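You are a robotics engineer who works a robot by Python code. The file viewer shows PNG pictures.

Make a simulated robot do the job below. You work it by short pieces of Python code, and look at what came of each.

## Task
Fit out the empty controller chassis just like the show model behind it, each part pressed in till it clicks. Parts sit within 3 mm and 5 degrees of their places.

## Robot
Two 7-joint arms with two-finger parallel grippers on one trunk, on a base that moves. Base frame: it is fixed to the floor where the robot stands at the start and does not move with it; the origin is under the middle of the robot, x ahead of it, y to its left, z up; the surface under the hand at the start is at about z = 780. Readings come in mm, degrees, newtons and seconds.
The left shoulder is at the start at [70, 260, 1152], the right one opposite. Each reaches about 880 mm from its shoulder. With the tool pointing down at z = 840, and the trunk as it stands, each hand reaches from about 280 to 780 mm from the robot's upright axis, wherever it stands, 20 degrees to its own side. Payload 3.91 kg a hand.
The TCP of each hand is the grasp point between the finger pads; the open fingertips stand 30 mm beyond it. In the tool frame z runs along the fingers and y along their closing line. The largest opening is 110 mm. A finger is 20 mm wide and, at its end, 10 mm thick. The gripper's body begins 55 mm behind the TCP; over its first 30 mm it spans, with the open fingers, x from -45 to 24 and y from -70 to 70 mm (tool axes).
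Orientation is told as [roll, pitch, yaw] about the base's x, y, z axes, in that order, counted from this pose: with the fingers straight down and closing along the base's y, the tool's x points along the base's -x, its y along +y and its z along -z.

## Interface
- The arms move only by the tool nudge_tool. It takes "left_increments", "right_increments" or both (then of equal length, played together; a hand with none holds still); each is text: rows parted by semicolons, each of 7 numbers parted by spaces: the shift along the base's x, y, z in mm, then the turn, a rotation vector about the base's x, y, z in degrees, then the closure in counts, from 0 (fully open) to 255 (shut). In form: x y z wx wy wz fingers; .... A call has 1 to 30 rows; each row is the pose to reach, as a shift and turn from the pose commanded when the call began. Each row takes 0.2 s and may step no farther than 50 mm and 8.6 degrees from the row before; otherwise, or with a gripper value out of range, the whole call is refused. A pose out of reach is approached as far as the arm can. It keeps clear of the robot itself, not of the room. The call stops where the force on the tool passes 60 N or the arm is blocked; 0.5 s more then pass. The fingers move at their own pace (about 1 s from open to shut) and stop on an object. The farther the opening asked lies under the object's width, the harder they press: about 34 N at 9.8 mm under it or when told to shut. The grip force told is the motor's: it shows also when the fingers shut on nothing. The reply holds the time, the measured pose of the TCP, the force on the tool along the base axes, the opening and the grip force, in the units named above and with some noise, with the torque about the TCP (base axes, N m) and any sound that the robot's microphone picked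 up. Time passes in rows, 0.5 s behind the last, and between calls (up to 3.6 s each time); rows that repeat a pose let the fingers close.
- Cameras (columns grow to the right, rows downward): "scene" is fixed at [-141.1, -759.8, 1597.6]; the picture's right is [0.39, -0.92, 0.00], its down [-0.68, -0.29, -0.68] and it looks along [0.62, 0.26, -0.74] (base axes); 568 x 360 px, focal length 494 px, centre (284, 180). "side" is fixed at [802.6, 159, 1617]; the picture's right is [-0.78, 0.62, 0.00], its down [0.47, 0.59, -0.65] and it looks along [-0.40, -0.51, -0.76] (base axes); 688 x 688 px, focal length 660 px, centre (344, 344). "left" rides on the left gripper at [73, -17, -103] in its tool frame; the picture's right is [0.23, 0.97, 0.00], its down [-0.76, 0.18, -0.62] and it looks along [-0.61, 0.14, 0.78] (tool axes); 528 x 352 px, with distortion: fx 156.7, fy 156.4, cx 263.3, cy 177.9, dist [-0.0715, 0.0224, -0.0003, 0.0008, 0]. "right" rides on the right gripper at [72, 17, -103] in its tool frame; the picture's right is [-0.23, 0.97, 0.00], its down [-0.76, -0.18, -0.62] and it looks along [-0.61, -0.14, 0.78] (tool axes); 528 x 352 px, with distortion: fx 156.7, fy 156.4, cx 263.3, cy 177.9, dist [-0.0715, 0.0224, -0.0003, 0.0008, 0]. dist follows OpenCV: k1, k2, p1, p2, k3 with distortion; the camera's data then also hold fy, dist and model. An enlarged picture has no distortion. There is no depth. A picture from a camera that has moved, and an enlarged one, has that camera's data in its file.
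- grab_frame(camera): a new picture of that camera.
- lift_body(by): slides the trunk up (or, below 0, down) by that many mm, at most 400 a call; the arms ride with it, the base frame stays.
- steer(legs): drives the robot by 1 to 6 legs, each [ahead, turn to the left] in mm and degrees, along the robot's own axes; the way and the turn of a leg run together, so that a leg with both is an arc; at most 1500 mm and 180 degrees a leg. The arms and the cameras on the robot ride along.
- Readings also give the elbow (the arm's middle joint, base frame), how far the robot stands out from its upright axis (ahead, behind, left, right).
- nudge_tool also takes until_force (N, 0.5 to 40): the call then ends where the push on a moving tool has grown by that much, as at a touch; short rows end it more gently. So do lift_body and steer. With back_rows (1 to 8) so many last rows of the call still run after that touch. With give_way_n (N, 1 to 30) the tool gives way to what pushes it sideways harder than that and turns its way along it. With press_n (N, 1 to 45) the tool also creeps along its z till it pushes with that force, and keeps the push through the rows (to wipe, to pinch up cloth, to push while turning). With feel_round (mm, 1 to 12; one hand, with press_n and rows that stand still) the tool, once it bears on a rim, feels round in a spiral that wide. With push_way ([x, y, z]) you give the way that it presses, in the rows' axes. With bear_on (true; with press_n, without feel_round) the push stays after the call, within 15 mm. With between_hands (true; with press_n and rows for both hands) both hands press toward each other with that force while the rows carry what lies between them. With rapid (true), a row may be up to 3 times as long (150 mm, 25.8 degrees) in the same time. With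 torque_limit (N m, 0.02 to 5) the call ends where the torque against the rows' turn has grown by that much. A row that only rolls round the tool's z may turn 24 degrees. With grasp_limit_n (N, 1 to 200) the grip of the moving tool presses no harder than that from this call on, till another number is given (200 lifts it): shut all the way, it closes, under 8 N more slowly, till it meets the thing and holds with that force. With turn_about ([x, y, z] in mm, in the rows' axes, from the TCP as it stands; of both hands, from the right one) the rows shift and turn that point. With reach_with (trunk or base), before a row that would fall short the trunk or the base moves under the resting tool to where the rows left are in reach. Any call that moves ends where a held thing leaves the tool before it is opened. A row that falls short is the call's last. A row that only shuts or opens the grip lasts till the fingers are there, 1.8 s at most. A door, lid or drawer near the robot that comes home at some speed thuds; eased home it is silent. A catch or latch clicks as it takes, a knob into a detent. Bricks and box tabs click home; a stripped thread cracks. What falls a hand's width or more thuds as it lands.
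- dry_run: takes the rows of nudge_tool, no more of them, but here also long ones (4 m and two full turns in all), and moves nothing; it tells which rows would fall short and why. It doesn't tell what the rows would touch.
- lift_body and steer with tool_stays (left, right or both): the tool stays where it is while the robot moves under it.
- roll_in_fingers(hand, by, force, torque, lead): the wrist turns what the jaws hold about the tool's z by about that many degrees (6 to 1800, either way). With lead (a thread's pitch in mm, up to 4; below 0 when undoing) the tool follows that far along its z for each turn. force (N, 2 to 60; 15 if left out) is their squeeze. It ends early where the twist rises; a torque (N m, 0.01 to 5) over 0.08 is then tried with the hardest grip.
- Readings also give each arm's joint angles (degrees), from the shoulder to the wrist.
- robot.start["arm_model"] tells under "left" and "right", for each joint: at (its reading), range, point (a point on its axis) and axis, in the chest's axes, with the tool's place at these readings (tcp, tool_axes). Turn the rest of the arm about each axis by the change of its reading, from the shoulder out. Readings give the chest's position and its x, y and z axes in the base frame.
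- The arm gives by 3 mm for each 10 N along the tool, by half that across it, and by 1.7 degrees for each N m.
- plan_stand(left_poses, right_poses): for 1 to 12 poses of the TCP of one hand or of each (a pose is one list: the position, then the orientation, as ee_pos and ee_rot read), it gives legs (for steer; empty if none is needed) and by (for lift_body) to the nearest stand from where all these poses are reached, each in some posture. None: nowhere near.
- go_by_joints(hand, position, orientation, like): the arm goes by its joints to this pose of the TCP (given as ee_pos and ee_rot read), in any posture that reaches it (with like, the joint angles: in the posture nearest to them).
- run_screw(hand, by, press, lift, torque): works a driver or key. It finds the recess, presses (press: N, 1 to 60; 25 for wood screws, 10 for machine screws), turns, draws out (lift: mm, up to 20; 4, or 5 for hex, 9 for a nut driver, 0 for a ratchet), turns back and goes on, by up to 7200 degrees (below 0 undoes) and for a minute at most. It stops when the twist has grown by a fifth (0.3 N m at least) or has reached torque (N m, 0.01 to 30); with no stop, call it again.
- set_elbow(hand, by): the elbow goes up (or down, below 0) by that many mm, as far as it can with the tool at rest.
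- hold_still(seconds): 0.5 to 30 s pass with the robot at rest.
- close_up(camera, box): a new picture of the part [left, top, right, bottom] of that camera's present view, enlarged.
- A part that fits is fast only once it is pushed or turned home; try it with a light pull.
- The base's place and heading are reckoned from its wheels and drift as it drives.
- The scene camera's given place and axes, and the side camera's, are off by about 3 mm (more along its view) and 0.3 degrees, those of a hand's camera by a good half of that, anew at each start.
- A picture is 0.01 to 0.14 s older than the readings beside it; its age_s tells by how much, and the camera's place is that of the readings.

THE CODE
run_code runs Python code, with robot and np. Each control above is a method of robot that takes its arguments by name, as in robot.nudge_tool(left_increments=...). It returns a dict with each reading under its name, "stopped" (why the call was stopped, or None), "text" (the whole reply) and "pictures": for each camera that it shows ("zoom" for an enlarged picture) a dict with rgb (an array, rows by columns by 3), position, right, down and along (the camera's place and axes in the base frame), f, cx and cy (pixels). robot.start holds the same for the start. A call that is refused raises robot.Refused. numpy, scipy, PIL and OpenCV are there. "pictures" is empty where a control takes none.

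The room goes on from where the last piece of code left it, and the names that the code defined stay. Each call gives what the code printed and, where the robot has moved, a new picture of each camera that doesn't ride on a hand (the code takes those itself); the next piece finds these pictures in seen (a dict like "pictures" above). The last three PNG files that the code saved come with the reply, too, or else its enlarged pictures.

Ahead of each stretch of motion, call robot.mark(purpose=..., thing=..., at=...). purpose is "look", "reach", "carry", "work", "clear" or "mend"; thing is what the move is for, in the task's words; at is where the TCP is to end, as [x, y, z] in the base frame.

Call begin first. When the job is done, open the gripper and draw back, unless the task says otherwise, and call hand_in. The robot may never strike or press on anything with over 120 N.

Request:
begin()

```text
The code runs in /workdir/runs/start0.
time_s: 0.0
left_ee_pos: [542.6, -2.1, 1094.7]
left_ee_rot: [0.0, 0.0, 0.0]
left_ft_force: [-0.1, 0.4, -0.1]
left_moment: [-0.01, 0.01, -0.01]
left_width: 109.9
left_finger_force: 0.1
left_joint angles: [122.8, -5.9, -107.0, 69.1, -83.6, 37.5, 162.2]
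left_elbow: [391.5, 192.6, 1348.4]
right_ee_pos: [429.9, -478.3, 1143.8]
right_ee_rot: [0.0, 0.0, 0.1]
right_ft_force: [-0.5, -0.6, -0.5]
right_moment: [-0.01, 0.03, 0.01]
right_width: 110.0
right_finger_force: 0.1
right_joint angles: [-15.8, 138.6, 17.8, 103.3, -71.6, 43.4, 125.6]
right_elbow: [175.9, -504.1, 1422.8]
trunk travel left (down, up): [-662.0, 278.0]
robot x, y, heading: [2.6, -3.6, -0.2]
stands out: [594.0, 284.0, 323.0, 585.0]
chest position: [1.2, 0.9, 1151.8]
chest axes: [[1.0, 0.0, -0.0002], [0.0, 1.0, 0.0002], [0.0002, -0.0002, 1.0]]
at 0 s; pictures: scene, side
```

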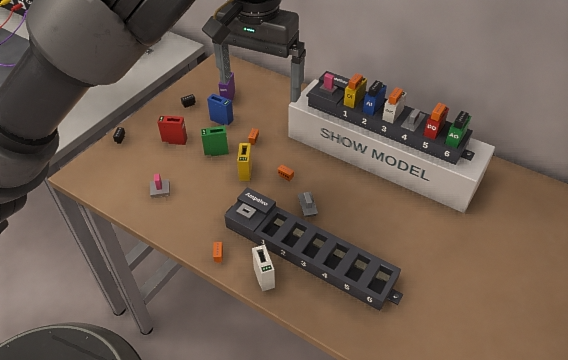

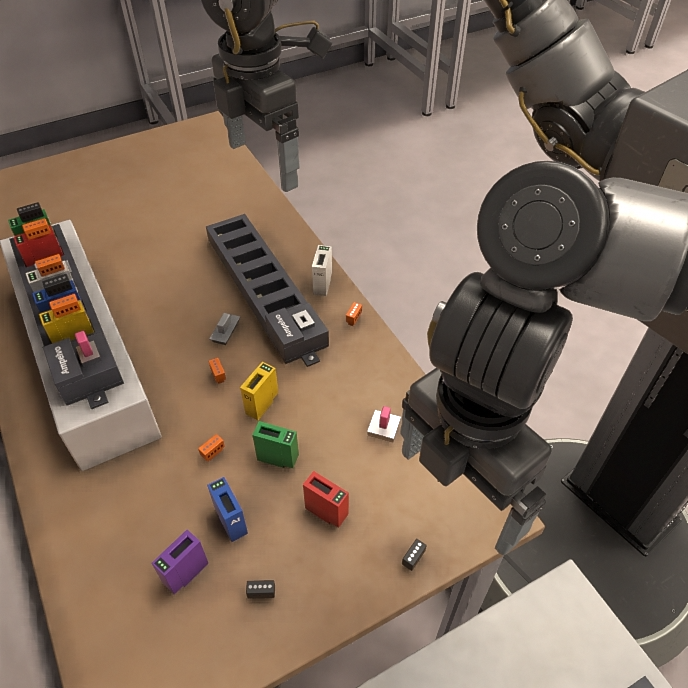

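```python
from PIL import Image
import json
print(robot.start.keys())
for k,v in robot.start['pictures'].items():
    print(k,{a:b for a,b in v.items() if a!='rgb'})
print(robot.start['arm_model'])
def cu(cam,box,name=None):
    r=robot.close_up(camera=cam,box=box)
    p=r['pictures']['zoom']
    if name: Image.fromarray(p['rgb']).save(name)
    return p
p=cu('scene',[290,55,500,215],'a.png'); print({a:b for a,b in p.items() if a!='rgb'},p['rgb'].shape)
p=cu('side',[0,190,170,420],'b.png')
p=cu('scene',[200,170,420,320],'c.png')
```

```text
dict_keys(['stopped', 'text', 'time_s', 'left_ee_pos', 'left_ee_rot', 'left_ft_force', 'left_moment', 'left_width', 'left_finger_force', 'left_joint angles', 'left_elbow', 'right_ee_pos', 'right_ee_rot', 'right_ft_force', 'right_moment', 'right_width', 'right_finger_force', 'right_joint angles', 'right_elbow', 'trunk travel left (down, up)', 'robot x, y, heading', 'stands out', 'chest position', 'chest axes', 'pictures', 'arm_model'])
scene {'position': array([-141.1, -759.8, 1597.6]), 'right': array([ 0.39  , -0.9208,  0.    ]), 'down': array([-0.6782, -0.2873, -0.6764]), 'along': array([ 0.6228,  0.2638, -0.7366]), 'f': 494.5, 'cx': 284.0, 'cy': 180.0, 'age_s': 0.089}
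right {'position': array([ 358.2, -461. , 1248.4]), 'right': array([0.227 , 0.9739, 0.002 ]), 'down': array([ 0.7613, -0.1788,  0.6234]), 'along': array([ 0.6074, -0.14  , -0.782 ]), 'f': 156.7, 'cx': 263.3, 'cy': 177.9, 'fy': 156.4, 'dist': array([-0.0715,  0.0224, -0.0003,  0.0008,  0.    ]), 'model': 'radial', 'age_s': 0.086}
left {'position': array([ 470.7,  -18.7, 1196.6]), 'right': array([-2.289e-01,  9.734e-01, -7.000e-04]), 'down': array([0.7614, 0.1795, 0.623 ]), 'along': array([ 0.6066,  0.1421, -0.7822]), 'f': 156.7, 'cx': 263.3, 'cy': 177.9, 'fy': 156.4, 'dist': array([-0.0715,  0.0224, -0.0003,  0.0008,  0.    ]), 'model': 'radial', 'age_s': 0.106}
side {'position': array([ 802.6,  159. , 1617. ]), 'right': array([-0.7814,  0.624 ,  0.    ]), 'down': array([ 0.4749,  0.5947, -0.6488]), 'along': array([-0.4048, -0.507 , -0.761 ]), 'f': 660.3, 'cx': 344.0, 'cy': 344.0, 'age_s': 0.089}
{'left': {'at': [122.78, -5.9, -106.96, 69.11, -83.65, 37.54, 162.18], 'range': [[-66.0, 170.0], [-23.0, 147.0], [-147.0, 147.0], [2.0, 144.0], [-84.0, 84.0], [-115.0, 115.0], [-172.0, 172.0]], 'point': [[69.8, 188.0, 0.0], [69.8, 260.4, 0.0], [164.7, 248.8, 61.2], [388.6, 192.1, 194.6], [497.5, -15.2, 193.5], [542.5, -0.8, 132.0], [542.5, -0.8, 77.0]], 'axis': [[0.0, -1.0, 0.0002], [-0.5416, 0.0002, 0.8407], [-0.8362, 0.1026, -0.5387], [0.5432, 0.2899, -0.7879], [-0.7544, -0.2434, -0.6096], [-0.3062, 0.952, -0.0012], [-0.0007, 0.001, 1.0]], 'slides': [False, False, False, False, False, False, False], 'tcp': [542.6, -1.0, -58.0], 'tool_axes': [[-1.0, -0.0001, -0.0007], [-0.0001, 1.0, -0.001], [0.0007, -0.001, -1.0]]}, 'right': {'at': [-15.8, 138.59, 17.75, 103.34, -71.55, 43.4, 125.59], 'range': [[-66.0, 170.0], [-23.0, 147.0], [-147.0, 147.0], [2.0, 144.0], [-84.0, 84.0], [-115.0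, 115.0], [-172.0, 172.0]], 'point': [[69.8, -187.5, 0.1], [69.8, -259.9, 0.1], [93.0, -335.0, 82.1], [177.2, -503.0, 271.3], [398.7, -434.3, 239.3], [429.7, -477.6, 183.0], [429.7, -477.7, 128.0]], 'axis': [[0.0, -1.0, 0.0002], [-0.9623, 0.0001, 0.2721], [0.2041, -0.6612, 0.7219], [-0.122, 0.7145, 0.6889], [0.4226, -0.5907, 0.6874], [0.8133, 0.5819, 0.0], [0.0003, -0.0004, -1.0]], 'slides': [False, False, False, False, False, False, False], 'tcp': [429.7, -477.7, -7.0], 'tool_axes': [[-1.0, 0.0002, -0.0003], [0.0002, 1.0, -0.0004], [0.0003, -0.0004, -1.0]]}}
{'position': array([-141.1, -759.8, 1597.6]), 'right': array([ 0.39  , -0.9208,  0.    ]), 'down': array([-0.6782, -0.2873, -0.6764]), 'along': array([ 0.6228,  0.2638, -0.7366]), 'f': 1112.7, 'cx': 34.2, 'cy': 281.2, 'age_s': 0.089} (360, 568, 3)
at 0 s; pictures: a.png, b.png, c.png
```

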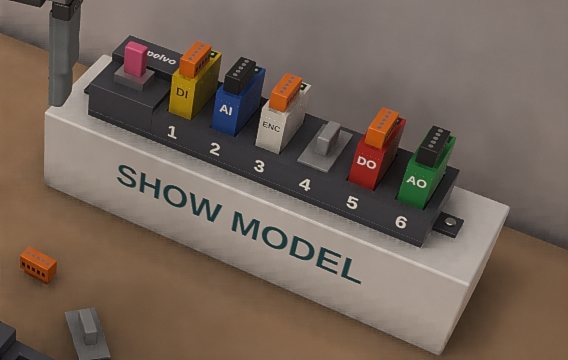

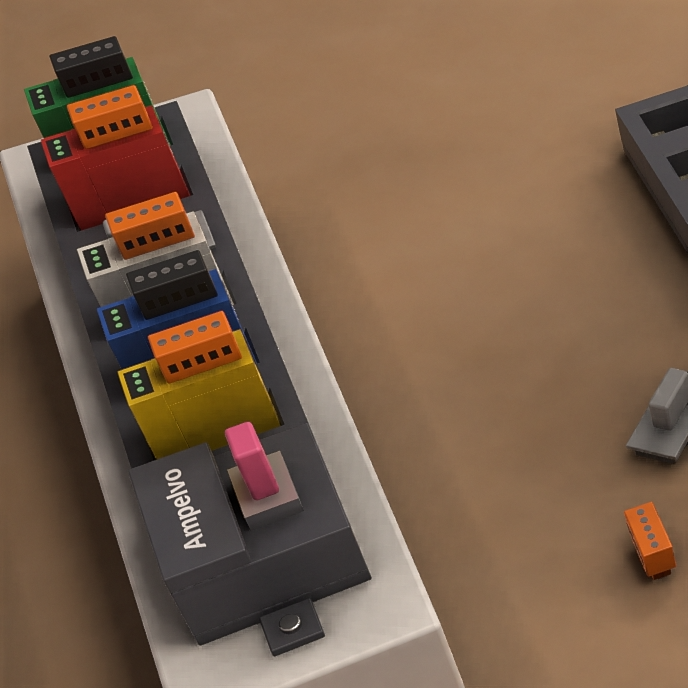

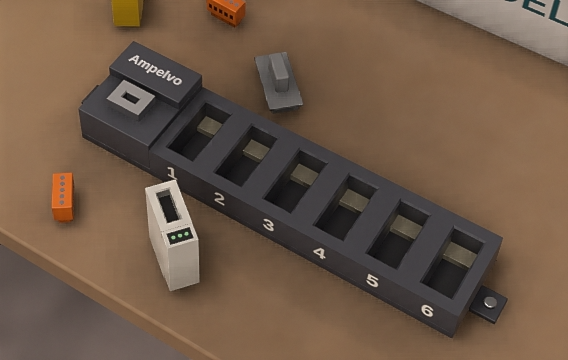

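```python
p=cu('scene',[300,60,395,120],'a.png')
p=cu('scene',[370,80,480,160],'b.png')
p=cu('side',[20,270,135,385],'c.png')
```

```text
at 0 s; pictures: a.png, b.png, c.png
```

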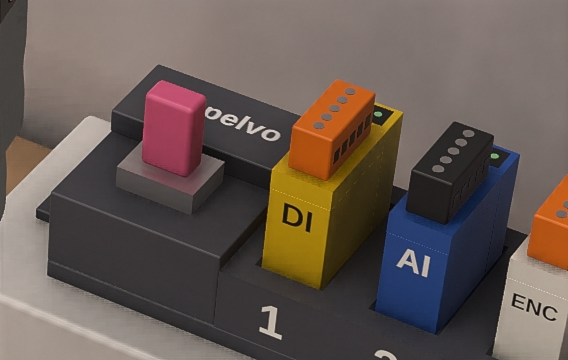

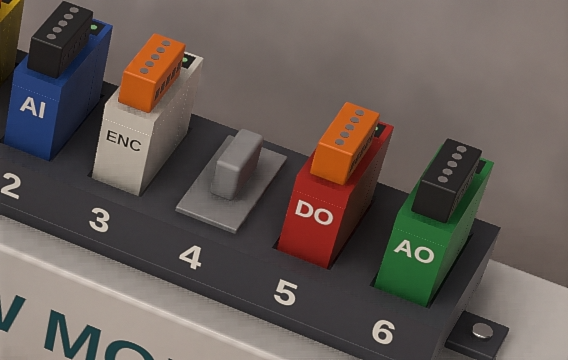

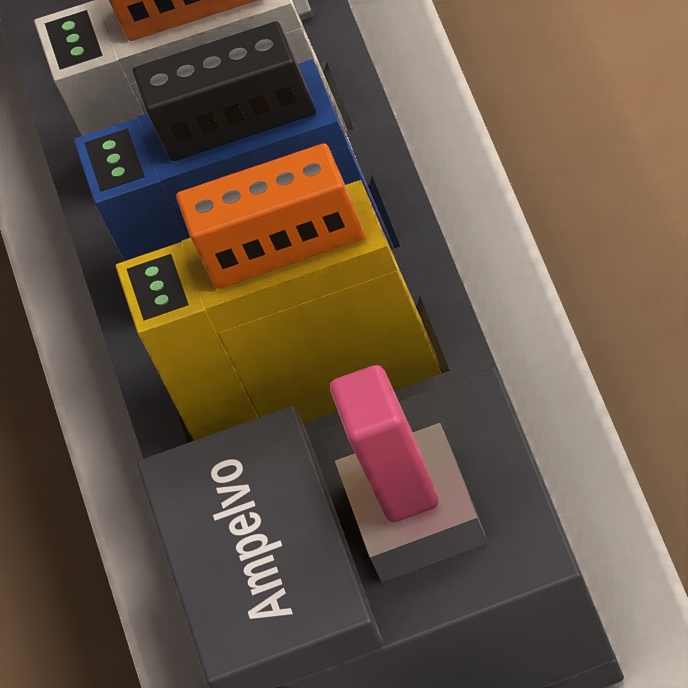

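```python
p=cu('side',[260,230,375,345],'a.png')
p=cu('side',[190,300,305,415],'b.png')
p=cu('side',[190,410,305,525],'c.png')
```

```text
at 0 s; pictures: a.png, b.png, c.png
```

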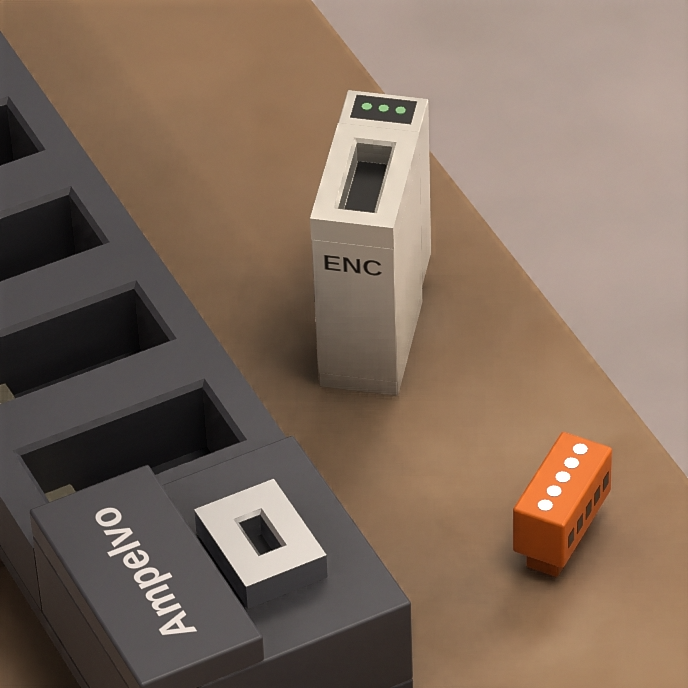

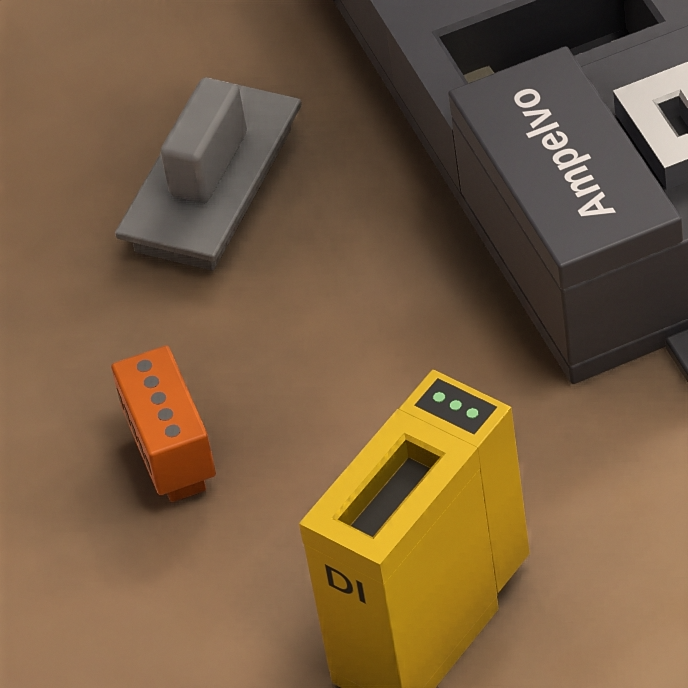

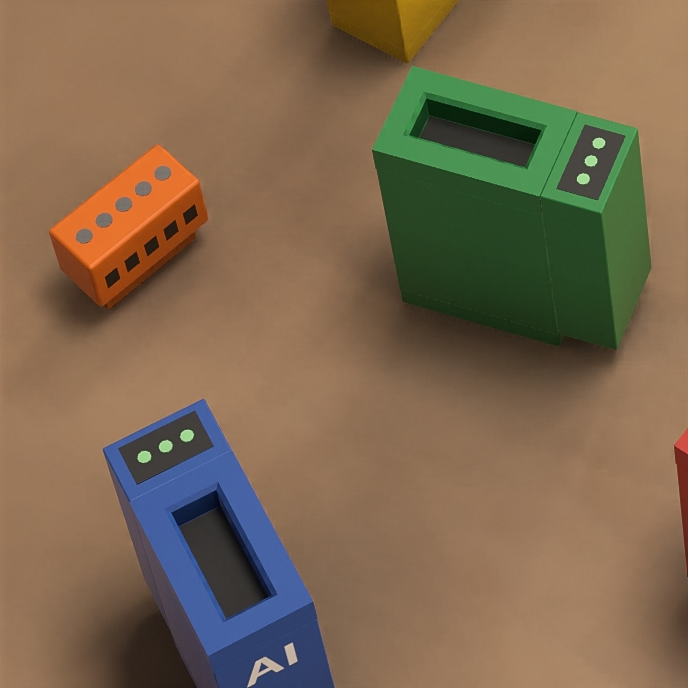

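```python
p=cu('side',[295,390,435,530],'a.png')
p=cu('side',[140,470,290,620],'b.png')
p=cu('side',[350,490,465,605],'c.png')
```

```text
at 0 s; pictures: a.png, b.png, c.png
```

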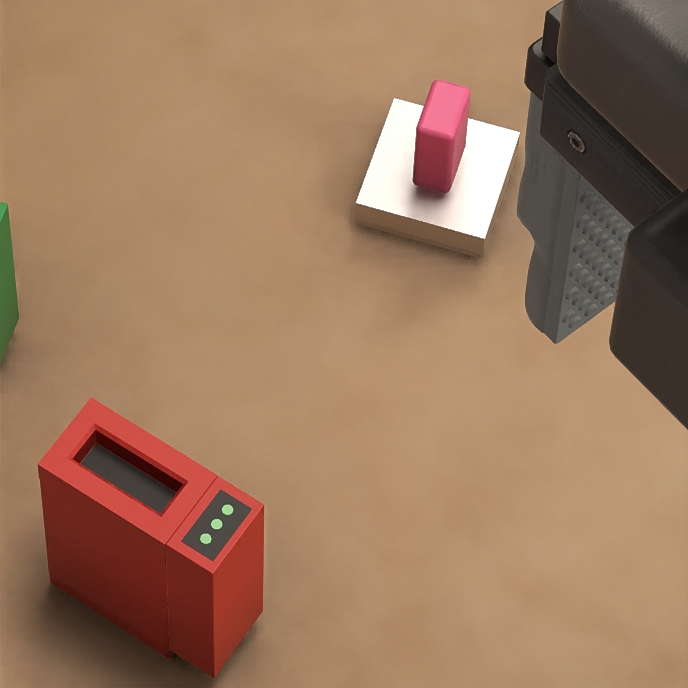

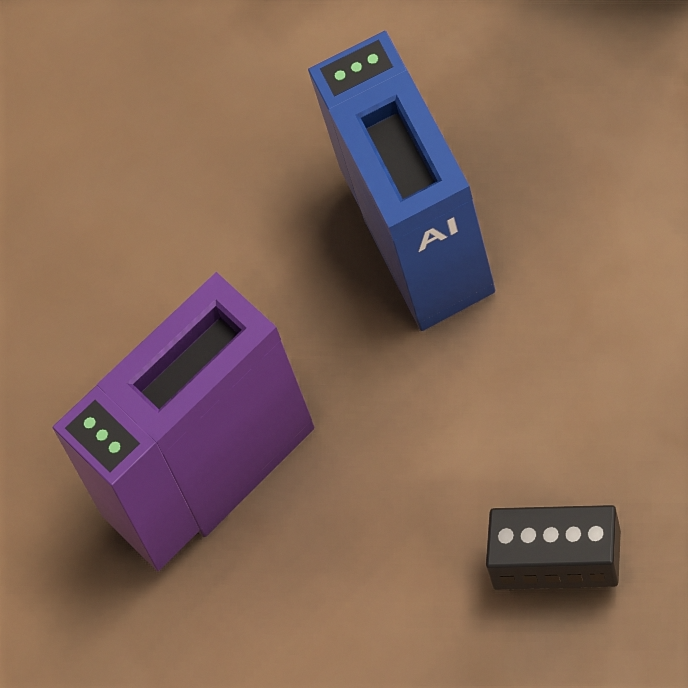

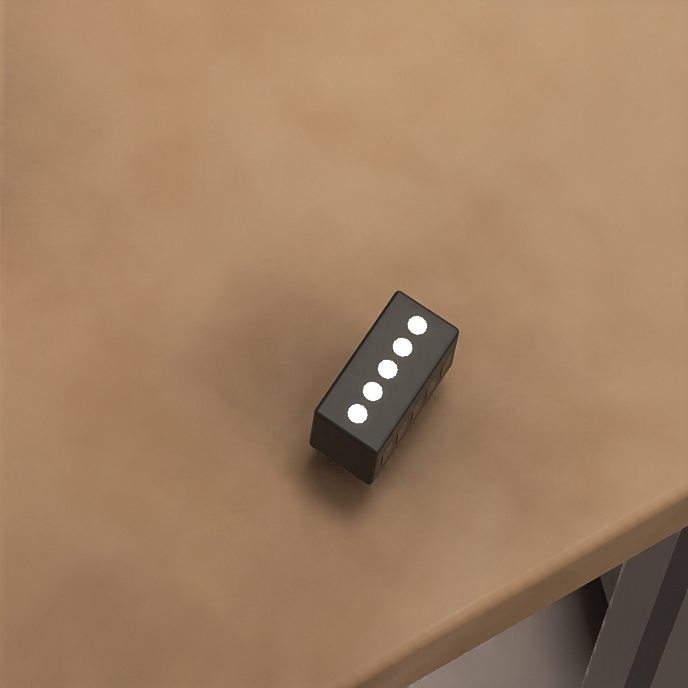

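```python
def gf(cam,name=None,scale=1):
    r=robot.grab_frame(camera=cam)
    p=r['pictures'][cam]
    if name:
        im=Image.fromarray(p['rgb'])
        if scale!=1: im=im.resize((im.width*scale,im.height*scale),Image.LANCZOS)
        im.save(name)
    return p
p=gf('left','a.png',2); p=gf('right','b.png',2)
p=cu('left',[100,180,300,340],'c.png'); print({a:b for a,b in p.items() if a!='rgb'},p['rgb'].shape)
```

```text
{'position': array([ 470.7,  -18.7, 1196.6]), 'right': array([-2.289e-01,  9.734e-01, -7.000e-04]), 'down': array([0.7614, 0.1795, 0.623 ]), 'along': array([ 0.6066,  0.1421, -0.7822]), 'f': 325.8, 'cx': 404.4, 'cy': -4.6, 'age_s': 0.106} (354, 528, 3)
at 0 s; pictures: a.png, b.png, c.png
```

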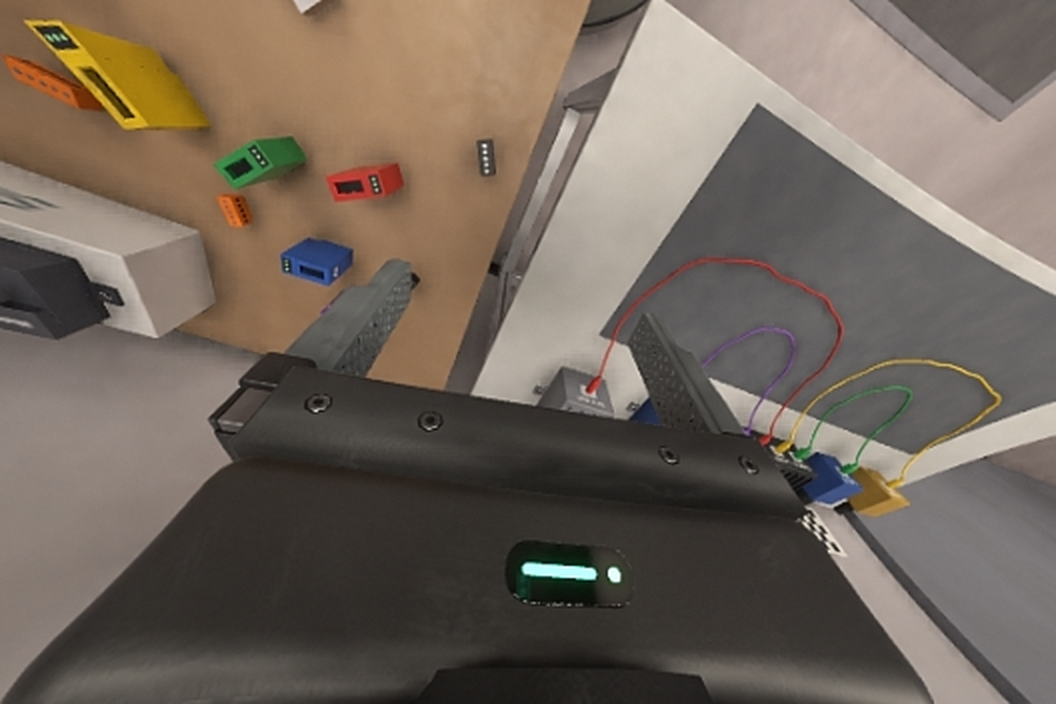

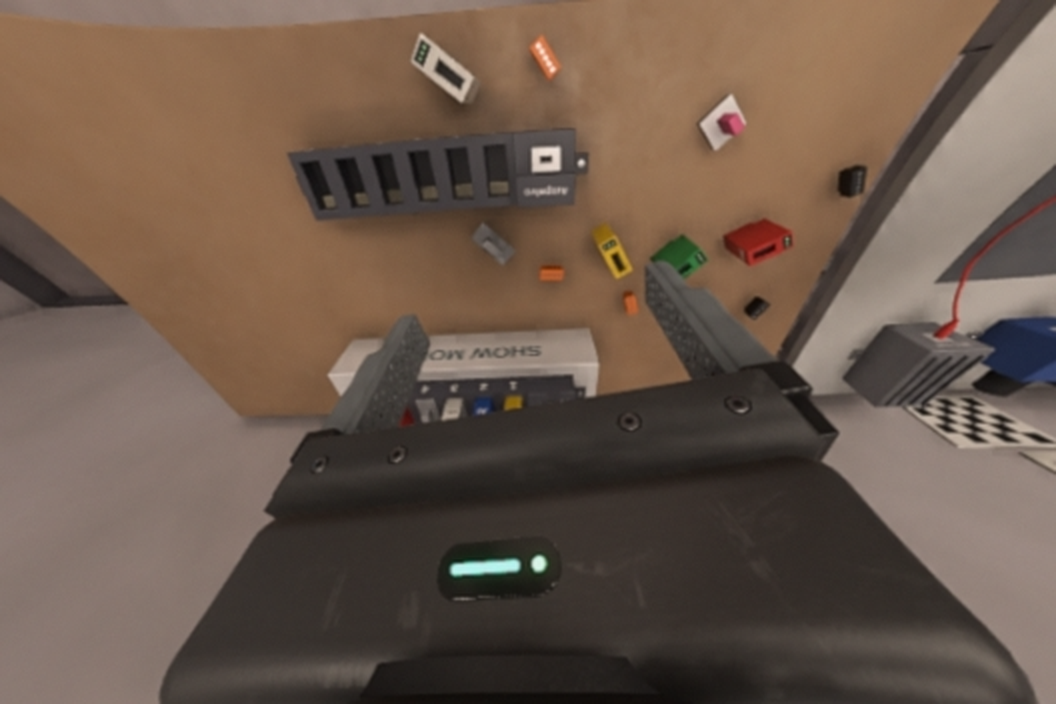

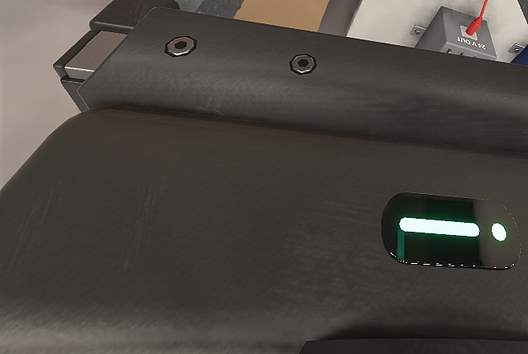

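```python
import cv2, pickle
from scipy.spatial.transform import Rotation as Rot
from scipy.optimize import least_squares
np.set_printoptions(precision=2,suppress=True,linewidth=160)
S=robot.start['pictures']
def ray(p,u,v):
    if 'dist' in p:
        K=np.array([[p['f'],0,p['cx']],[0,p['fy'],p['cy']],[0,0,1]])
        x,y=cv2.undistortPoints(np.array([[[u,v]]],float),K,np.array(p['dist']))[0,0]
    else:
        x=(u-p['cx'])/p['f']; y=(v-p['cy'])/p.get('fy',p['f'])
    d=x*np.array(p['right'])+y*np.array(p['down'])+np.array(p['along'])
    return np.array(p['position'],float), d/np.linalg.norm(d)
def atz(p,u,v,z):
    o,d=ray(p,u,v); return o+d*(z-o[2])/d[2]
def proj(p,X):
    X=np.atleast_2d(np.array(X,float))-p['position']
    z=X@p['along']; x=X@p['right']/z; y=X@p['down']/z
    if 'dist' in p:
        k1,k2,p1,p2,k3=p['dist']; r2=x*x+y*y; g=1+k1*r2+k2*r2**2+k3*r2**3
        x,y=x*g+2*p1*x*y+p2*(r2+2*x*x), y*g+p1*(r2+2*y*y)+2*p2*x*y
    return np.stack([p['cx']+p['f']*x,p['cy']+p.get('fy',p['f'])*y],1)
def tri(obs):
    A=np.zeros((3,3));b=np.zeros(3);R=[]
    for p,u,v in obs:
        o,d=ray(p,u,v); M=np.eye(3)-np.outer(d,d); A+=M;b+=M@o;R.append((o,M))
    X=np.linalg.solve(A,b)
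    return X,[round(float(np.linalg.norm(M@(X-o))),2) for o,M in R]
sc,sd=S['scene'],S['side']
for n,a,b in [('white LED',(264.5,268),(324,248)),('usb',(246,210.5),(303.5,318.7)),('pink top',(157,176),(385.5,411.5)),('orange A',(218,249),(353.5,309.5)),('screw',(396,296),(0,0))][:4]:
    print(n,tri([(sc,*a),(sd,*b)]))
def zoom_at(cam,X,half,name=None,base=None):
    p=base if base is not None else gf(cam)
    u,v=proj(p,X)[0]; H,W=p['rgb'].shape[:2]
    hx=half; hy=half*H/W
    u=min(max(u,hx),W-hx); v=min(max(v,hy),H-hy)
    return cu(cam,[float(u-hx),float(v-hy),float(u+hx),float(v+hy)],name)
p=cu('right',[140,50,228,109],'a.png');print({a:b for a,b in p.items() if a!='rgb'},p['rgb'].shape)
p=cu('right',[215,55,303,114],'b.png')
p=cu('left',[100,50,210,125],'c.png')
```

```text
white LED (array([ 284.29, -543.7 ,  850.62]), [1.43, 1.43])
usb (array([ 401.91, -447.68,  830.7 ]), [0.11, 0.11])
pink top (array([ 415.55, -229.83,  826.83]), [0.16, 0.16])
orange A (array([ 311.69, -430.17,  807.34]), [0.0, 0.0])
{'position': array([ 358.2, -461. , 1248.4]), 'right': array([0.23, 0.97, 0.  ]), 'down': array([ 0.76, -0.18,  0.62]), 'along': array([ 0.61, -0.14, -0.78]), 'f': 844.3, 'cx': 713.7, 'cy': 732.4, 'age_s': 0.086} (354, 528, 3)
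at 0 s; pictures: a.png, b.png, c.png
```

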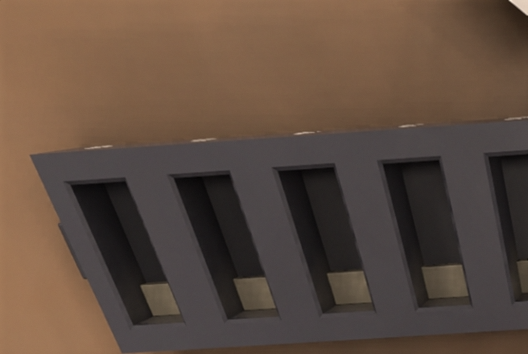

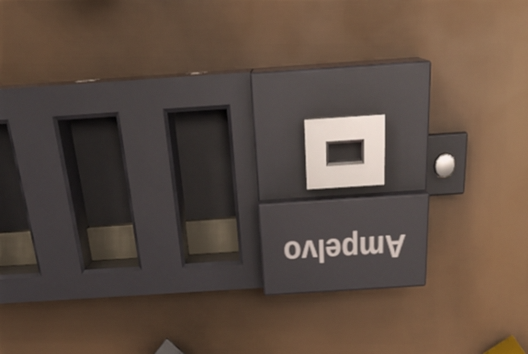

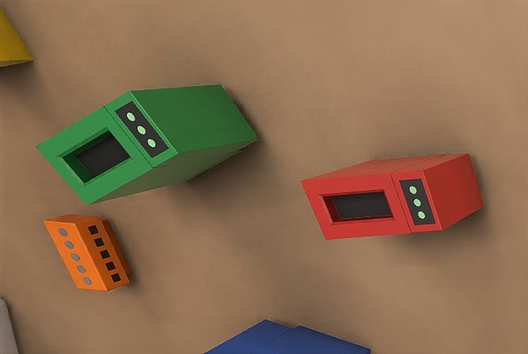

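```python
rough={}
for n,(u,v),z in [('white',(322,257),848),('yellow',(258,377),848),('green',(274,433),848),('blue',(225,498),848),('red',(326,488),848),('purple',(176,552),848),
   ('oA',(353.5,309.5),807),('oB',(216.5,366.5),807),('oC',(210.7,444),807),('kA',(414.8,551.7),807),('kB',(260,586.5),807),('cover',(223.5,319.5),805),('pink',(385.5,411.5),827),('usb',(303.5,318.7),830)]:
    rough[n]=atz(sd,u,v,z); print(n,rough[n])
base0={c:gf(c) for c in ['scene','side','left','right']}
Z0={}
for n,X in rough.items():
    for c,half in [('scene',47.4),('side',57.4),('left',44),('right',44)]:
        u,v=proj(base0[c],X)[0]; H,W=base0[c]['rgb'].shape[:2]
        if 0<u<W and 0<v<H and (X-base0[c]['position'])@base0[c]['along']>0:
            Z0[n,c]=zoom_at(c,X,half,base=base0[c])
def crop(p,X,r=90,s=2):
    u,v=proj(p,X)[0]
    im=Image.fromarray(p['rgb']).crop((int(u)-r,int(v)-r,int(u)+r,int(v)+r)).resize((2*r*s,2*r*s),Image.BICUBIC)
    return im
def sheet(names,fn,r=80,s=2):
    im=Image.new('RGB',(4*2*r*s,len(names)*2*r*s))
    for i,n in enumerate(names):
        for j,c in enumerate(['scene','side','left','right']):
            if (n,c) in Z0: im.paste(crop(Z0[n,c],rough[n],r,s),(j*2*r*s,i*2*r*s))
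    im.save(fn)
sheet(['white','yellow','green','blue','red','purple'],'a.png',r=130,s=1)
sheet(['oA','oB','oC','kA','kB'],'b.png',r=70)
sheet(['cover','pink','usb'],'c.png',r=80)
```

```text
white [ 300.19 -531.03  848.  ]
yellow [ 531.9  -382.36  848.  ]
green [ 568.8  -287.83  848.  ]
blue [ 673.45 -246.23  848.  ]
red [ 564.07 -176.99  848.  ]
purple [ 757.68 -222.11  848.  ]
oA [ 311.48 -430.42  807.  ]
oB [ 556.7  -469.08  807.  ]
oC [ 637.51 -352.78  807.  ]
kA [517.9  -53.37 807.  ]
kB [ 696.43 -139.27  807.  ]
cover [ 494.27 -549.44  805.  ]
pink [ 415.52 -229.63  827.  ]
usb [ 401.62 -448.31  830.  ]
at 0 s; pictures: a.png, b.png, c.png
```

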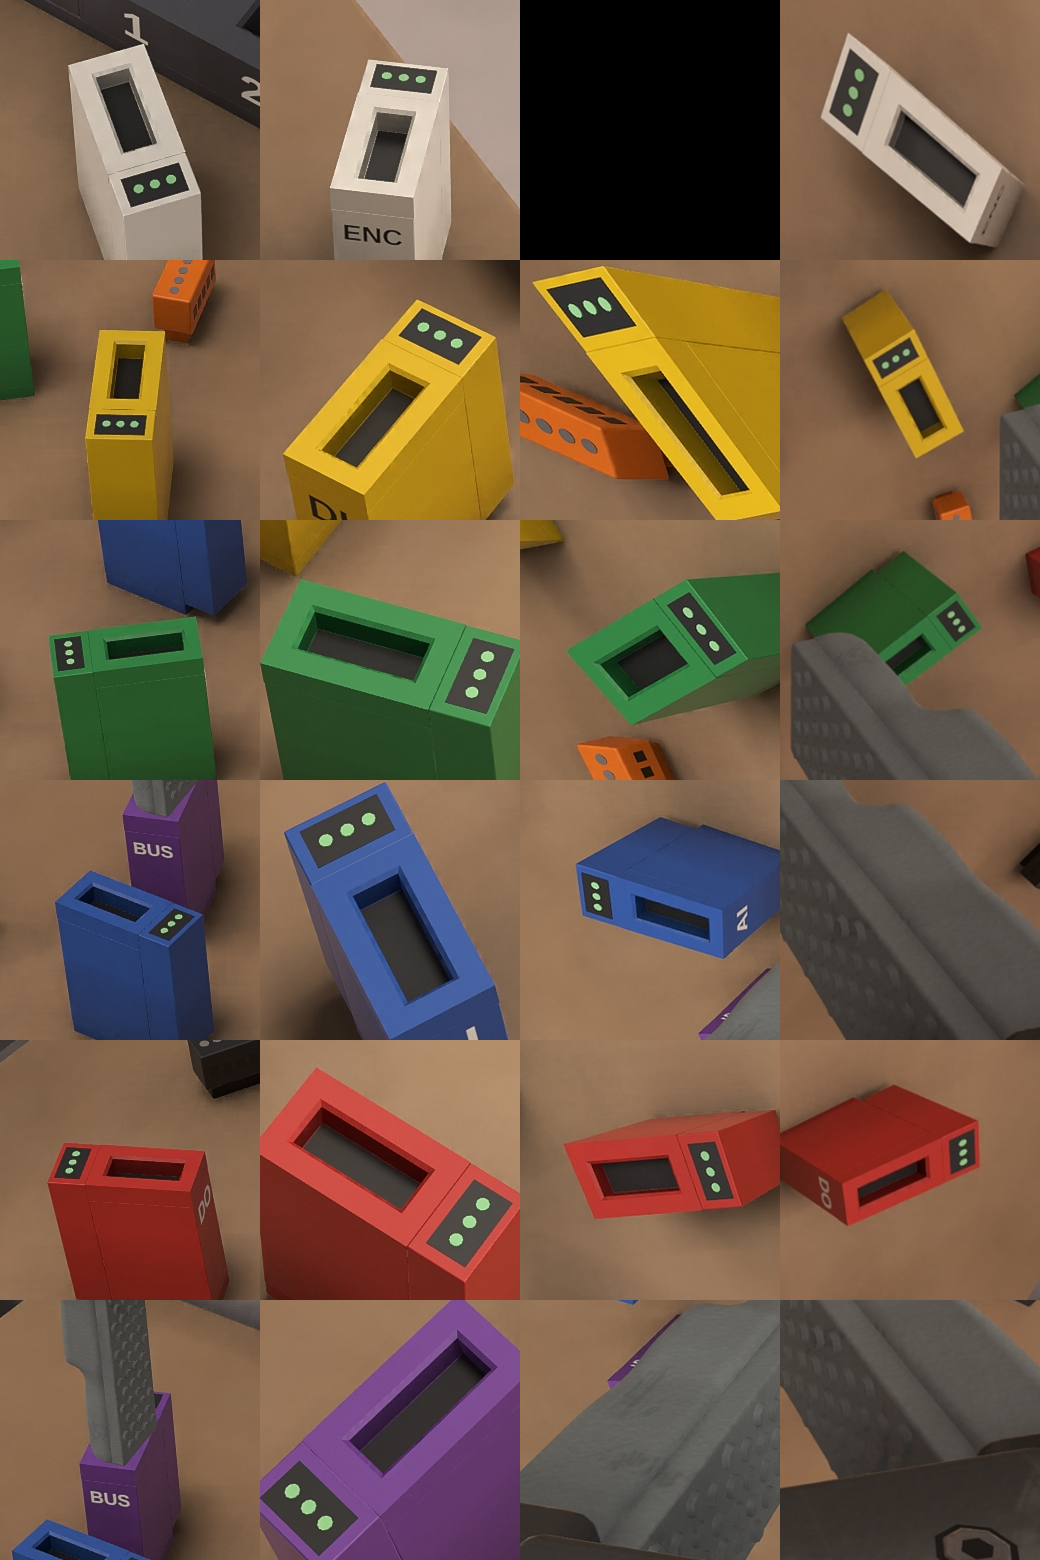

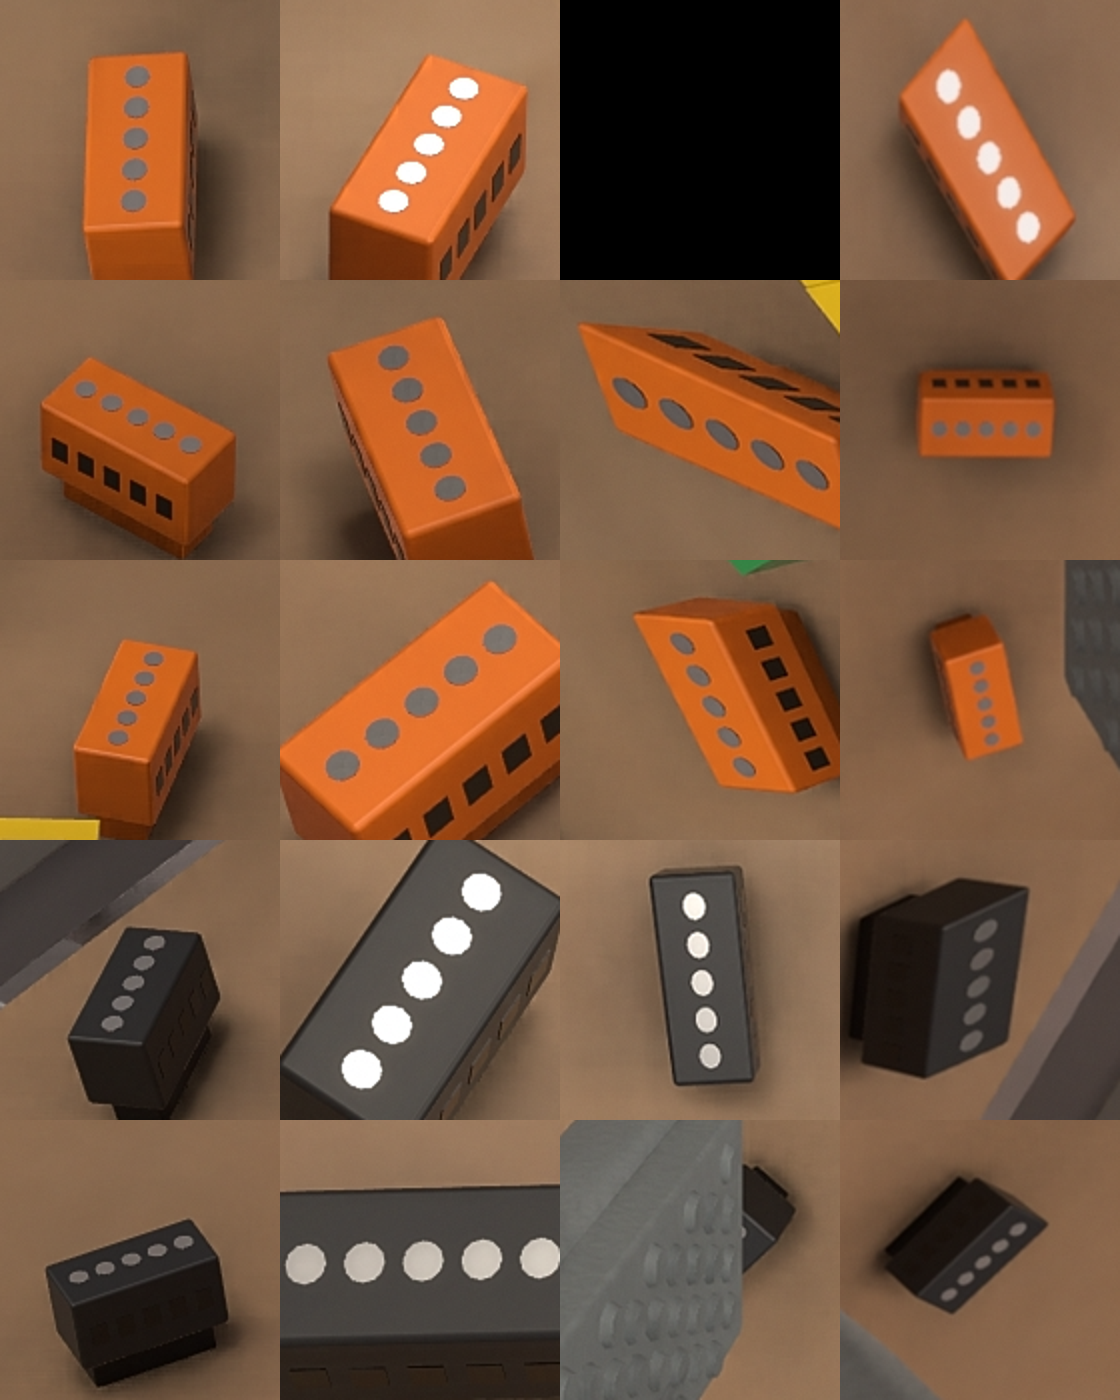

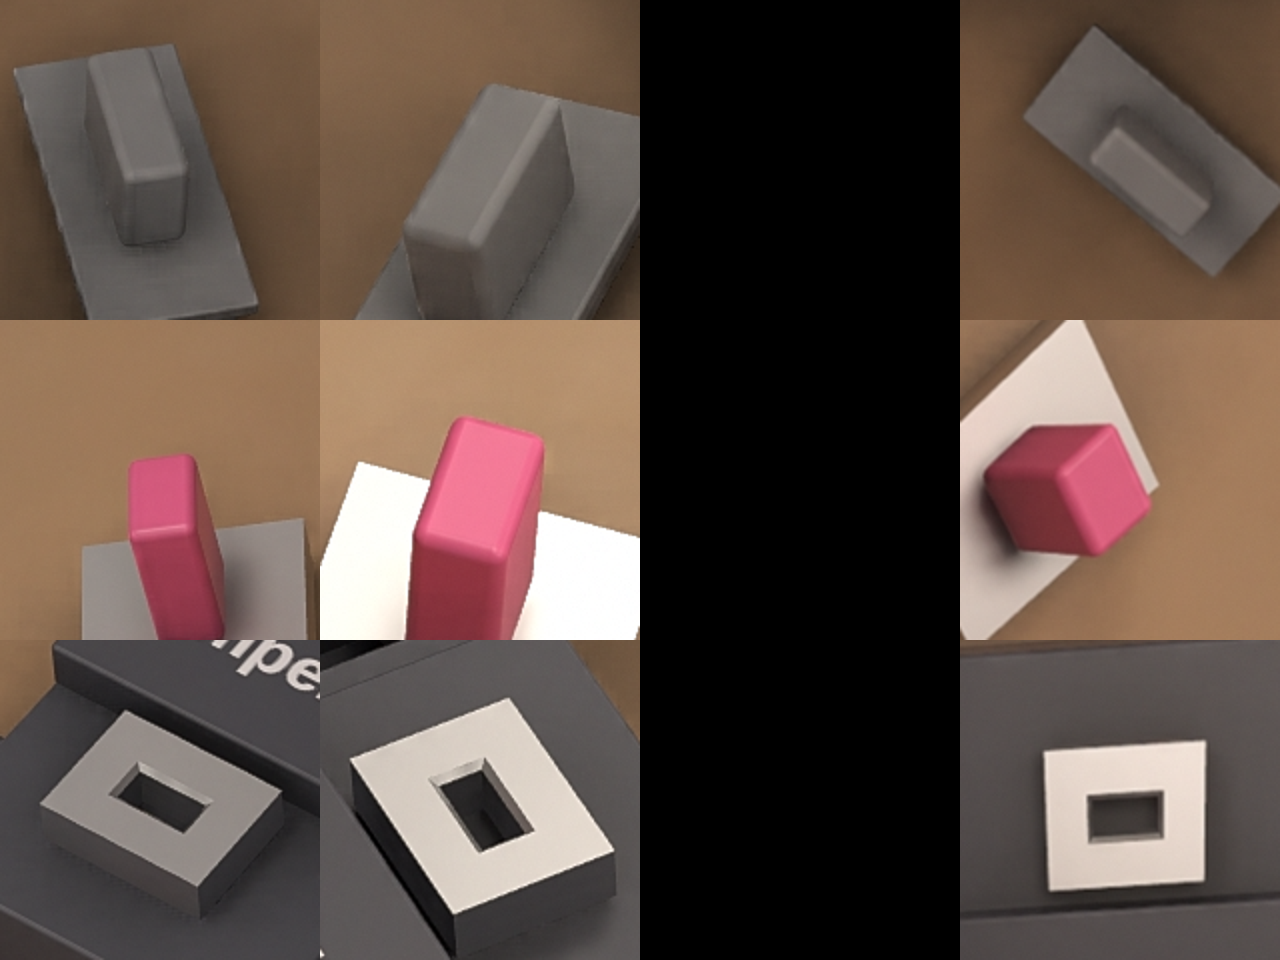

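```python
from scipy import ndimage as ndi
cams=['scene','side','left','right']
def blob(p,u,v,R=22):
    im=p['rgb'].astype(float); u0,v0=int(round(u)),int(round(v))
    x0,y0=max(u0-R,0),max(v0-R,0)
    w=im[y0:v0+R+1,x0:u0+R+1]
    c=im[v0-1:v0+2,u0-1:u0+2].reshape(-1,3).mean(0)
    d=np.linalg.norm(w-c,axis=2)
    thr=25
    for it in range(2):
        lab,n=ndi.label(d<thr); m=lab==lab[v0-y0,u0-x0]
        ring=ndi.binary_dilation(m,iterations=3)&~ndi.binary_dilation(m,iterations=2)
        thr=np.median(d[ring])/2
    lab,n=ndi.label(d<thr); m=lab==lab[v0-y0,u0-x0]
    yy,xx=np.nonzero(m)
    return xx.mean()+x0,yy.mean()+y0,m.sum()
def unsheet(n,c,names,r,s,pt):
    p=Z0[n,c]; u,v=proj(p,rough[n])[0]; i=names.index(n); j=cams.index(c)
    return int(u)-r+(pt[0]-j*2*r*s+.5)/s-.5, int(v)-r+(pt[1]-i*2*r*s+.5)/s-.5
mods=['white','yellow','green','blue','red','purple']; plugs=['oA','oB','oC','kA','kB']
D={('white','scene'):[(138,188),(154,184),(171,179)],('white','side'):[(386,76),(403,77),(420,79)],('white','right'):[(859,75),(853,93),(847,110)],
('yellow','scene'):[(106,424),(120,424),(134,424)],('yellow','side'):[(423,327),(440,335),(456,343)],('yellow','left'):[(574,311),(589,307),(604,304)],('yellow','right'):[(884,365),(895,359),(906,353)],
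('green','scene'):[(68,644),(69,653),(69,661)],('green','side'):[(487,657),(479,674),(472,692)],('green','left'):[(687,613),(700,629),(713,645)],('green','right'):[(951,611),(956,619),(962,627)],
('blue','scene'):[(178,917),(171,923),(164,930)],('blue','side'):[(325,840),(347,830),(368,819)],('blue','left'):[(595,885),(596,896),(597,907)],
('red','scene'):[(76,1154),(73,1162),(70,1170)],('red','side'):[(482,1204),(469,1221),(456,1239)],('red','left'):[(704,1155),(709,1171),(714,1187)],('red','right'):[(963,1143),(962,1151),(962,1159)]}
E={('oA','scene'):[(137,77),(133,201)],('oA','side'):[(463,88),(393,201)],('oA','right'):[(948,86),(1028,227)],
('oB','scene'):[(85,389),(190,444)],('oB','side'):[(393,357),(450,488)],('oB','left'):[(628,392),(812,475)],('oB','right'):[(939,429),(1033,429)],
('oC','scene'):[(153,659),(118,737)],('oC','side'):[(342,765),(499,639)],('oC','left'):[(682,643),(744,767)],('oC','right'):[(977,668),(991,740)],
('kA','scene'):[(154,942),(112,1023)],('kA','side'):[(481,891),(361,1069)],('kA','left'):[(694,906),(710,1056)],('kA','right'):[(986,931),(971,1041)],
('kB','scene'):[(79,1277),(183,1241)],('kB','side'):[(305,1264),(540,1257)],('kB','right'):[(949,1294),(1018,1229)]}
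dots={}
for (n,c),pts in D.items():
    dots[n,c]=np.array([blob(Z0[n,c],*unsheet(n,c,mods,130,1,q)) for q in pts])
for (n,c),(a,b) in E.items():
    dots[n,c]=np.array([blob(Z0[n,c],*unsheet(n,c,plugs,70,2,q)) for q in np.linspace(a,b,5)])
for k,v in dots.items(): print(k,v[:,2])
for n in mods[:5]+plugs:
    print(n,tri([(Z0[n,c],*dots[n,c][len(dots[n,c])//2,:2]) for c in cams if (n,c) in dots]))
for c in cams: print(c,{a:b for a,b in Z0['red',c].items() if a!='rgb'})
```

```text
numpy/_core/fromnumeric.py:3860: RuntimeWarning: Mean of empty slice.
  return _methods._mean(a, axis=axis, dtype=dtype,
numpy/_core/_methods.py:144: RuntimeWarning: invalid value encountered in scalar divide
  ret = ret.dtype.type(ret / rcount)
('white', 'scene') [70. 67. 72.]
('white', 'side') [57. 57. 56.]
('white', 'right') [88. 89. 88.]
('yellow', 'scene') [40. 41. 42.]
('yellow', 'side') [82. 90. 87.]
('yellow', 'left') [111. 113. 113.]
('yellow', 'right') [38. 37. 38.]
('green', 'scene') [35. 33. 32.]
('green', 'side') [111. 111. 109.]
('green', 'left') [75. 73. 70.]
('green', 'right') [   4. 2025.   34.]
('blue', 'scene') [29. 31. 31.]
('blue', 'side') [130. 132. 128.]
('blue', 'left') [40. 39. 40.]
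('red', 'scene') [33. 31. 32.]
('red', 'side') [133. 132. 136.]
('red', 'left') [61. 60. 58.]
('red', 'right') [37. 39.  1.]
('oA', 'scene') [ 97.  96.  98. 103. 101.]
('oA', 'side') [120. 124. 123. 129. 127.]
('oA', 'right') [153. 144. 145. 140. 133.]
('oB', 'scene') [61. 65. 66. 66. 69.]
('oB', 'side') [141. 143. 144. 146. 150.]
('oB', 'left') [138. 140. 133. 133. 130.]
('oB', 'right') [41. 42. 40. 42. 41.]
('oC', 'scene') [48. 51. 50. 54. 55.]
('oC', 'side') [196. 192. 188. 187. 185.]
('oC', 'left') [83. 83. 73. 70. 68.]
('oC', 'right') [36. 33. 34. 32. 33.]
('kA', 'scene') [59. 57. 61. 61. 64.]
('kA', 'side') [287. 291. 296. 298. 302.]
('kA', 'left') [115. 110. 108. 101.  99.]
('kA', 'right') [86. 83. 79. 77. 79.]
('kB', 'scene') [45. 48. 46. 47. 50.]
('kB', 'side') [313. 312. 312. 312. 314.]
('kB', 'right') [31. 36. 34. 36. 36.]
white (array([ 285.82, -545.67,  849.44]), [0.61, 1.37, 1.75])
yellow (array([ 514.19, -387.69,  849.61]), [0.6, 0.9, 0.84, 1.0])
green (array([ 557.31, -268.68,  849.42]), [0.84, 0.63, 0.7, 0.79])
blue (array([ 670.9 , -266.35,  849.91]), [0.44, 1.02, 0.66])
red (array([ 559.11, -155.85,  849.48]), [1.36, 0.48, 0.24, 1.21])
oA (array([ 312.19, -429.35,  807.19]), [0.73, 0.95, 1.52])
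oB (array([ 557.73, -468.08,  807.44]), [0.21, 0.98, 0.98, 0.59])
oC (array([ 638.05, -351.69,  807.29]), [0.52, 0.81, 0.9, 0.57])
kA (array([517.92, -53.15, 807.11]), [1.56, 0.32, 0.28, 1.08])
kB (array([ 696.07, -138.62,  807.41]), [1.34, 0.62, 0.8])
scene {'position': array([-141.1, -759.8, 1597.6]), 'right': array([ 0.39, -0.92,  0.  ]), 'down': array([-0.68, -0.29, -0.68]), 'along': array([ 0.62,  0.26, -0.74]), 'f': 2962.3, 'cx': 960.9, 'cy': 538.5, 'age_s': 0.089}
side {'position': array([ 802.6,  159. , 1617. ]), 'right': array([-0.78,  0.62,  0.  ]), 'down': array([ 0.47,  0.59, -0.65]), 'along': array([-0.4 , -0.51, -0.76]), 'f': 3957.4, 'cx': 451.9, 'cy': -519.0, 'age_s': 0.089}
left {'position': array([ 470.7,  -18.7, 1196.6]), 'right': array([-0.23,  0.97, -0.  ]), 'down': array([0.76, 0.18, 0.62]), 'along': array([ 0.61,  0.14, -0.78]), 'f': 854.1, 'cx': 756.3, 'cy': 665.9, 'age_s': 0.106}
right {'position': array([ 358.2, -461. , 1248.4]), 'right': array([0.23, 0.97, 0.  ]), 'down': array([ 0.76, -0.18,  0.62]), 'along': array([ 0.61, -0.14, -0.78]), 'f': 860.4, 'cx': -434.5, 'cy': 489.3, 'age_s': 0.086}
at 0 s; pictures: none, as the robot has not moved
```

```python
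dots.pop(('green','right'),None); dots.pop(('red','right'),None)
corr={c:np.zeros(6) for c in cams}
def fix(p,c,k=None):
    k=corr[c] if k is None else k
    A=np.stack([p['right'],p['down'],p['along']],1)
    U,_,Vt=np.linalg.svd(A); A=U@Vt
    q=dict(p); q['position']=np.array(p['position'])+A@k[:3]
    B=A@Rot.from_rotvec(np.radians(k[3:6])).as_matrix()
    q['right'],q['down'],q['along']=B.T
    q['cx']=p['cx']-.5; q['cy']=p['cy']-.5
    return q
def Rz(a): 
    a=np.radians(a); return np.array([[np.cos(a),-np.sin(a),0],[np.sin(a),np.cos(a),0],[0,0,1]])
objs=mods[:5]+plugs
init={}
for n in objs:
    z=849.5 if n in mods else 807.3
    P=np.array([atz(Z0[n,'side'],u,v,z) for u,v,_ in dots[n,'side']])
    d=P[-1]-P[0]; init[n]=[*P.mean(0)[:2],np.degrees(np.arctan2(d[1],d[0]))]
    for c in cams:
        if (n,c) in dots:
            Q=np.array([atz(Z0[n,c],u,v,z) for u,v,_ in dots[n,c]])
            if (Q[-1]-Q[0])@d<0: dots[n,c]=dots[n,c][::-1]
sig={'scene':[2,2,3,.2,.2,.2],'side':[2,2,3,.2,.2,.2],'left':[1.2,1.2,1.6,.12,.12,.12],'right':[1.2,1.2,1.6,.12,.12,.12]}
def res(x):
    r=[]; ks={c:x[6*i:6*i+6] for i,c in enumerate(cams)}
    zm,zp,sm,sp=x[24:28]
    for c in cams: r+=list(ks[c]/sig[c])
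    for i,n in enumerate(objs):
        X,Y,a=x[28+3*i:31+3*i]
        t=np.arange(-1,2)*sm if n in mods else np.arange(-2,3)*sp
        P=np.array([X,Y,zm if n in mods else zp])+np.outer(t,Rz(a)[:,0])
        for c in cams:
            if (n,c) in dots: r+=list(((proj(fix(Z0[n,c],c,ks[c]),P)-dots[n,c][:,:2])/.5).ravel())
    return np.array(r)
x0=np.r_[np.zeros(24),849.5,807.3,5,5,np.ravel([init[n] for n in objs])]
s=least_squares(res,x0,loss='soft_l1')
print(np.sqrt(np.mean(s.fun[24:]**2))*.5, s.x[24:28])
cov=np.linalg.inv(s.jac.T@s.jac); sd_=np.sqrt(np.diag(cov))
for i,c in enumerate(cams): corr[c]=s.x[6*i:6*i+6].copy(); print(c,corr[c])
for i,n in enumerate(objs): print(n,s.x[28+3*i:31+3*i],sd_[28+3*i:31+3*i])
print(sd_[24:28])
BA0={n:s.x[28+3*i:31+3*i].copy() for i,n in enumerate(objs)}; zm,zp=s.x[24:26]
```

```text
0.09876773178857359 [848.84 806.53   5.     6.  ]
scene [1.01 0.64 3.56 0.07 0.02 0.06]
side [-0.3   1.39 -0.25  0.01 -0.1  -0.13]
left [-0.07  0.55 -0.4  -0.12 -0.04 -0.02]
right [-0.1  -0.54 -1.48 -0.17 -0.08 -0.03]
white [ 287.08 -546.5   131.91] [1.12 1.07 0.78]
yellow [ 515.67 -388.38  111.02] [1.05 0.86 0.55]
green [ 559.1  -269.16   34.  ] [1.06 0.8  0.74]
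blue [ 673.02 -267.19  172.54] [1.2  0.84 0.79]
red [ 560.64 -156.2    17.4 ] [1.06 0.84 0.7 ]
oA [ 313.57 -430.06   26.66] [1.06 0.9  0.28]
oB [ 559.45 -468.93   76.6 ] [1.11 0.97 0.27]
oC [ 639.99 -352.23 -171.57] [1.17 0.87 0.3 ]
kA [519.37 -53.42  15.71] [1.04 0.94 0.24]
kB [ 698.07 -138.61  143.  ] [1.24 0.9  0.3 ]
[1.5  1.58 0.03 0.02]
at 0 s; pictures: none, as the robot has not moved
```

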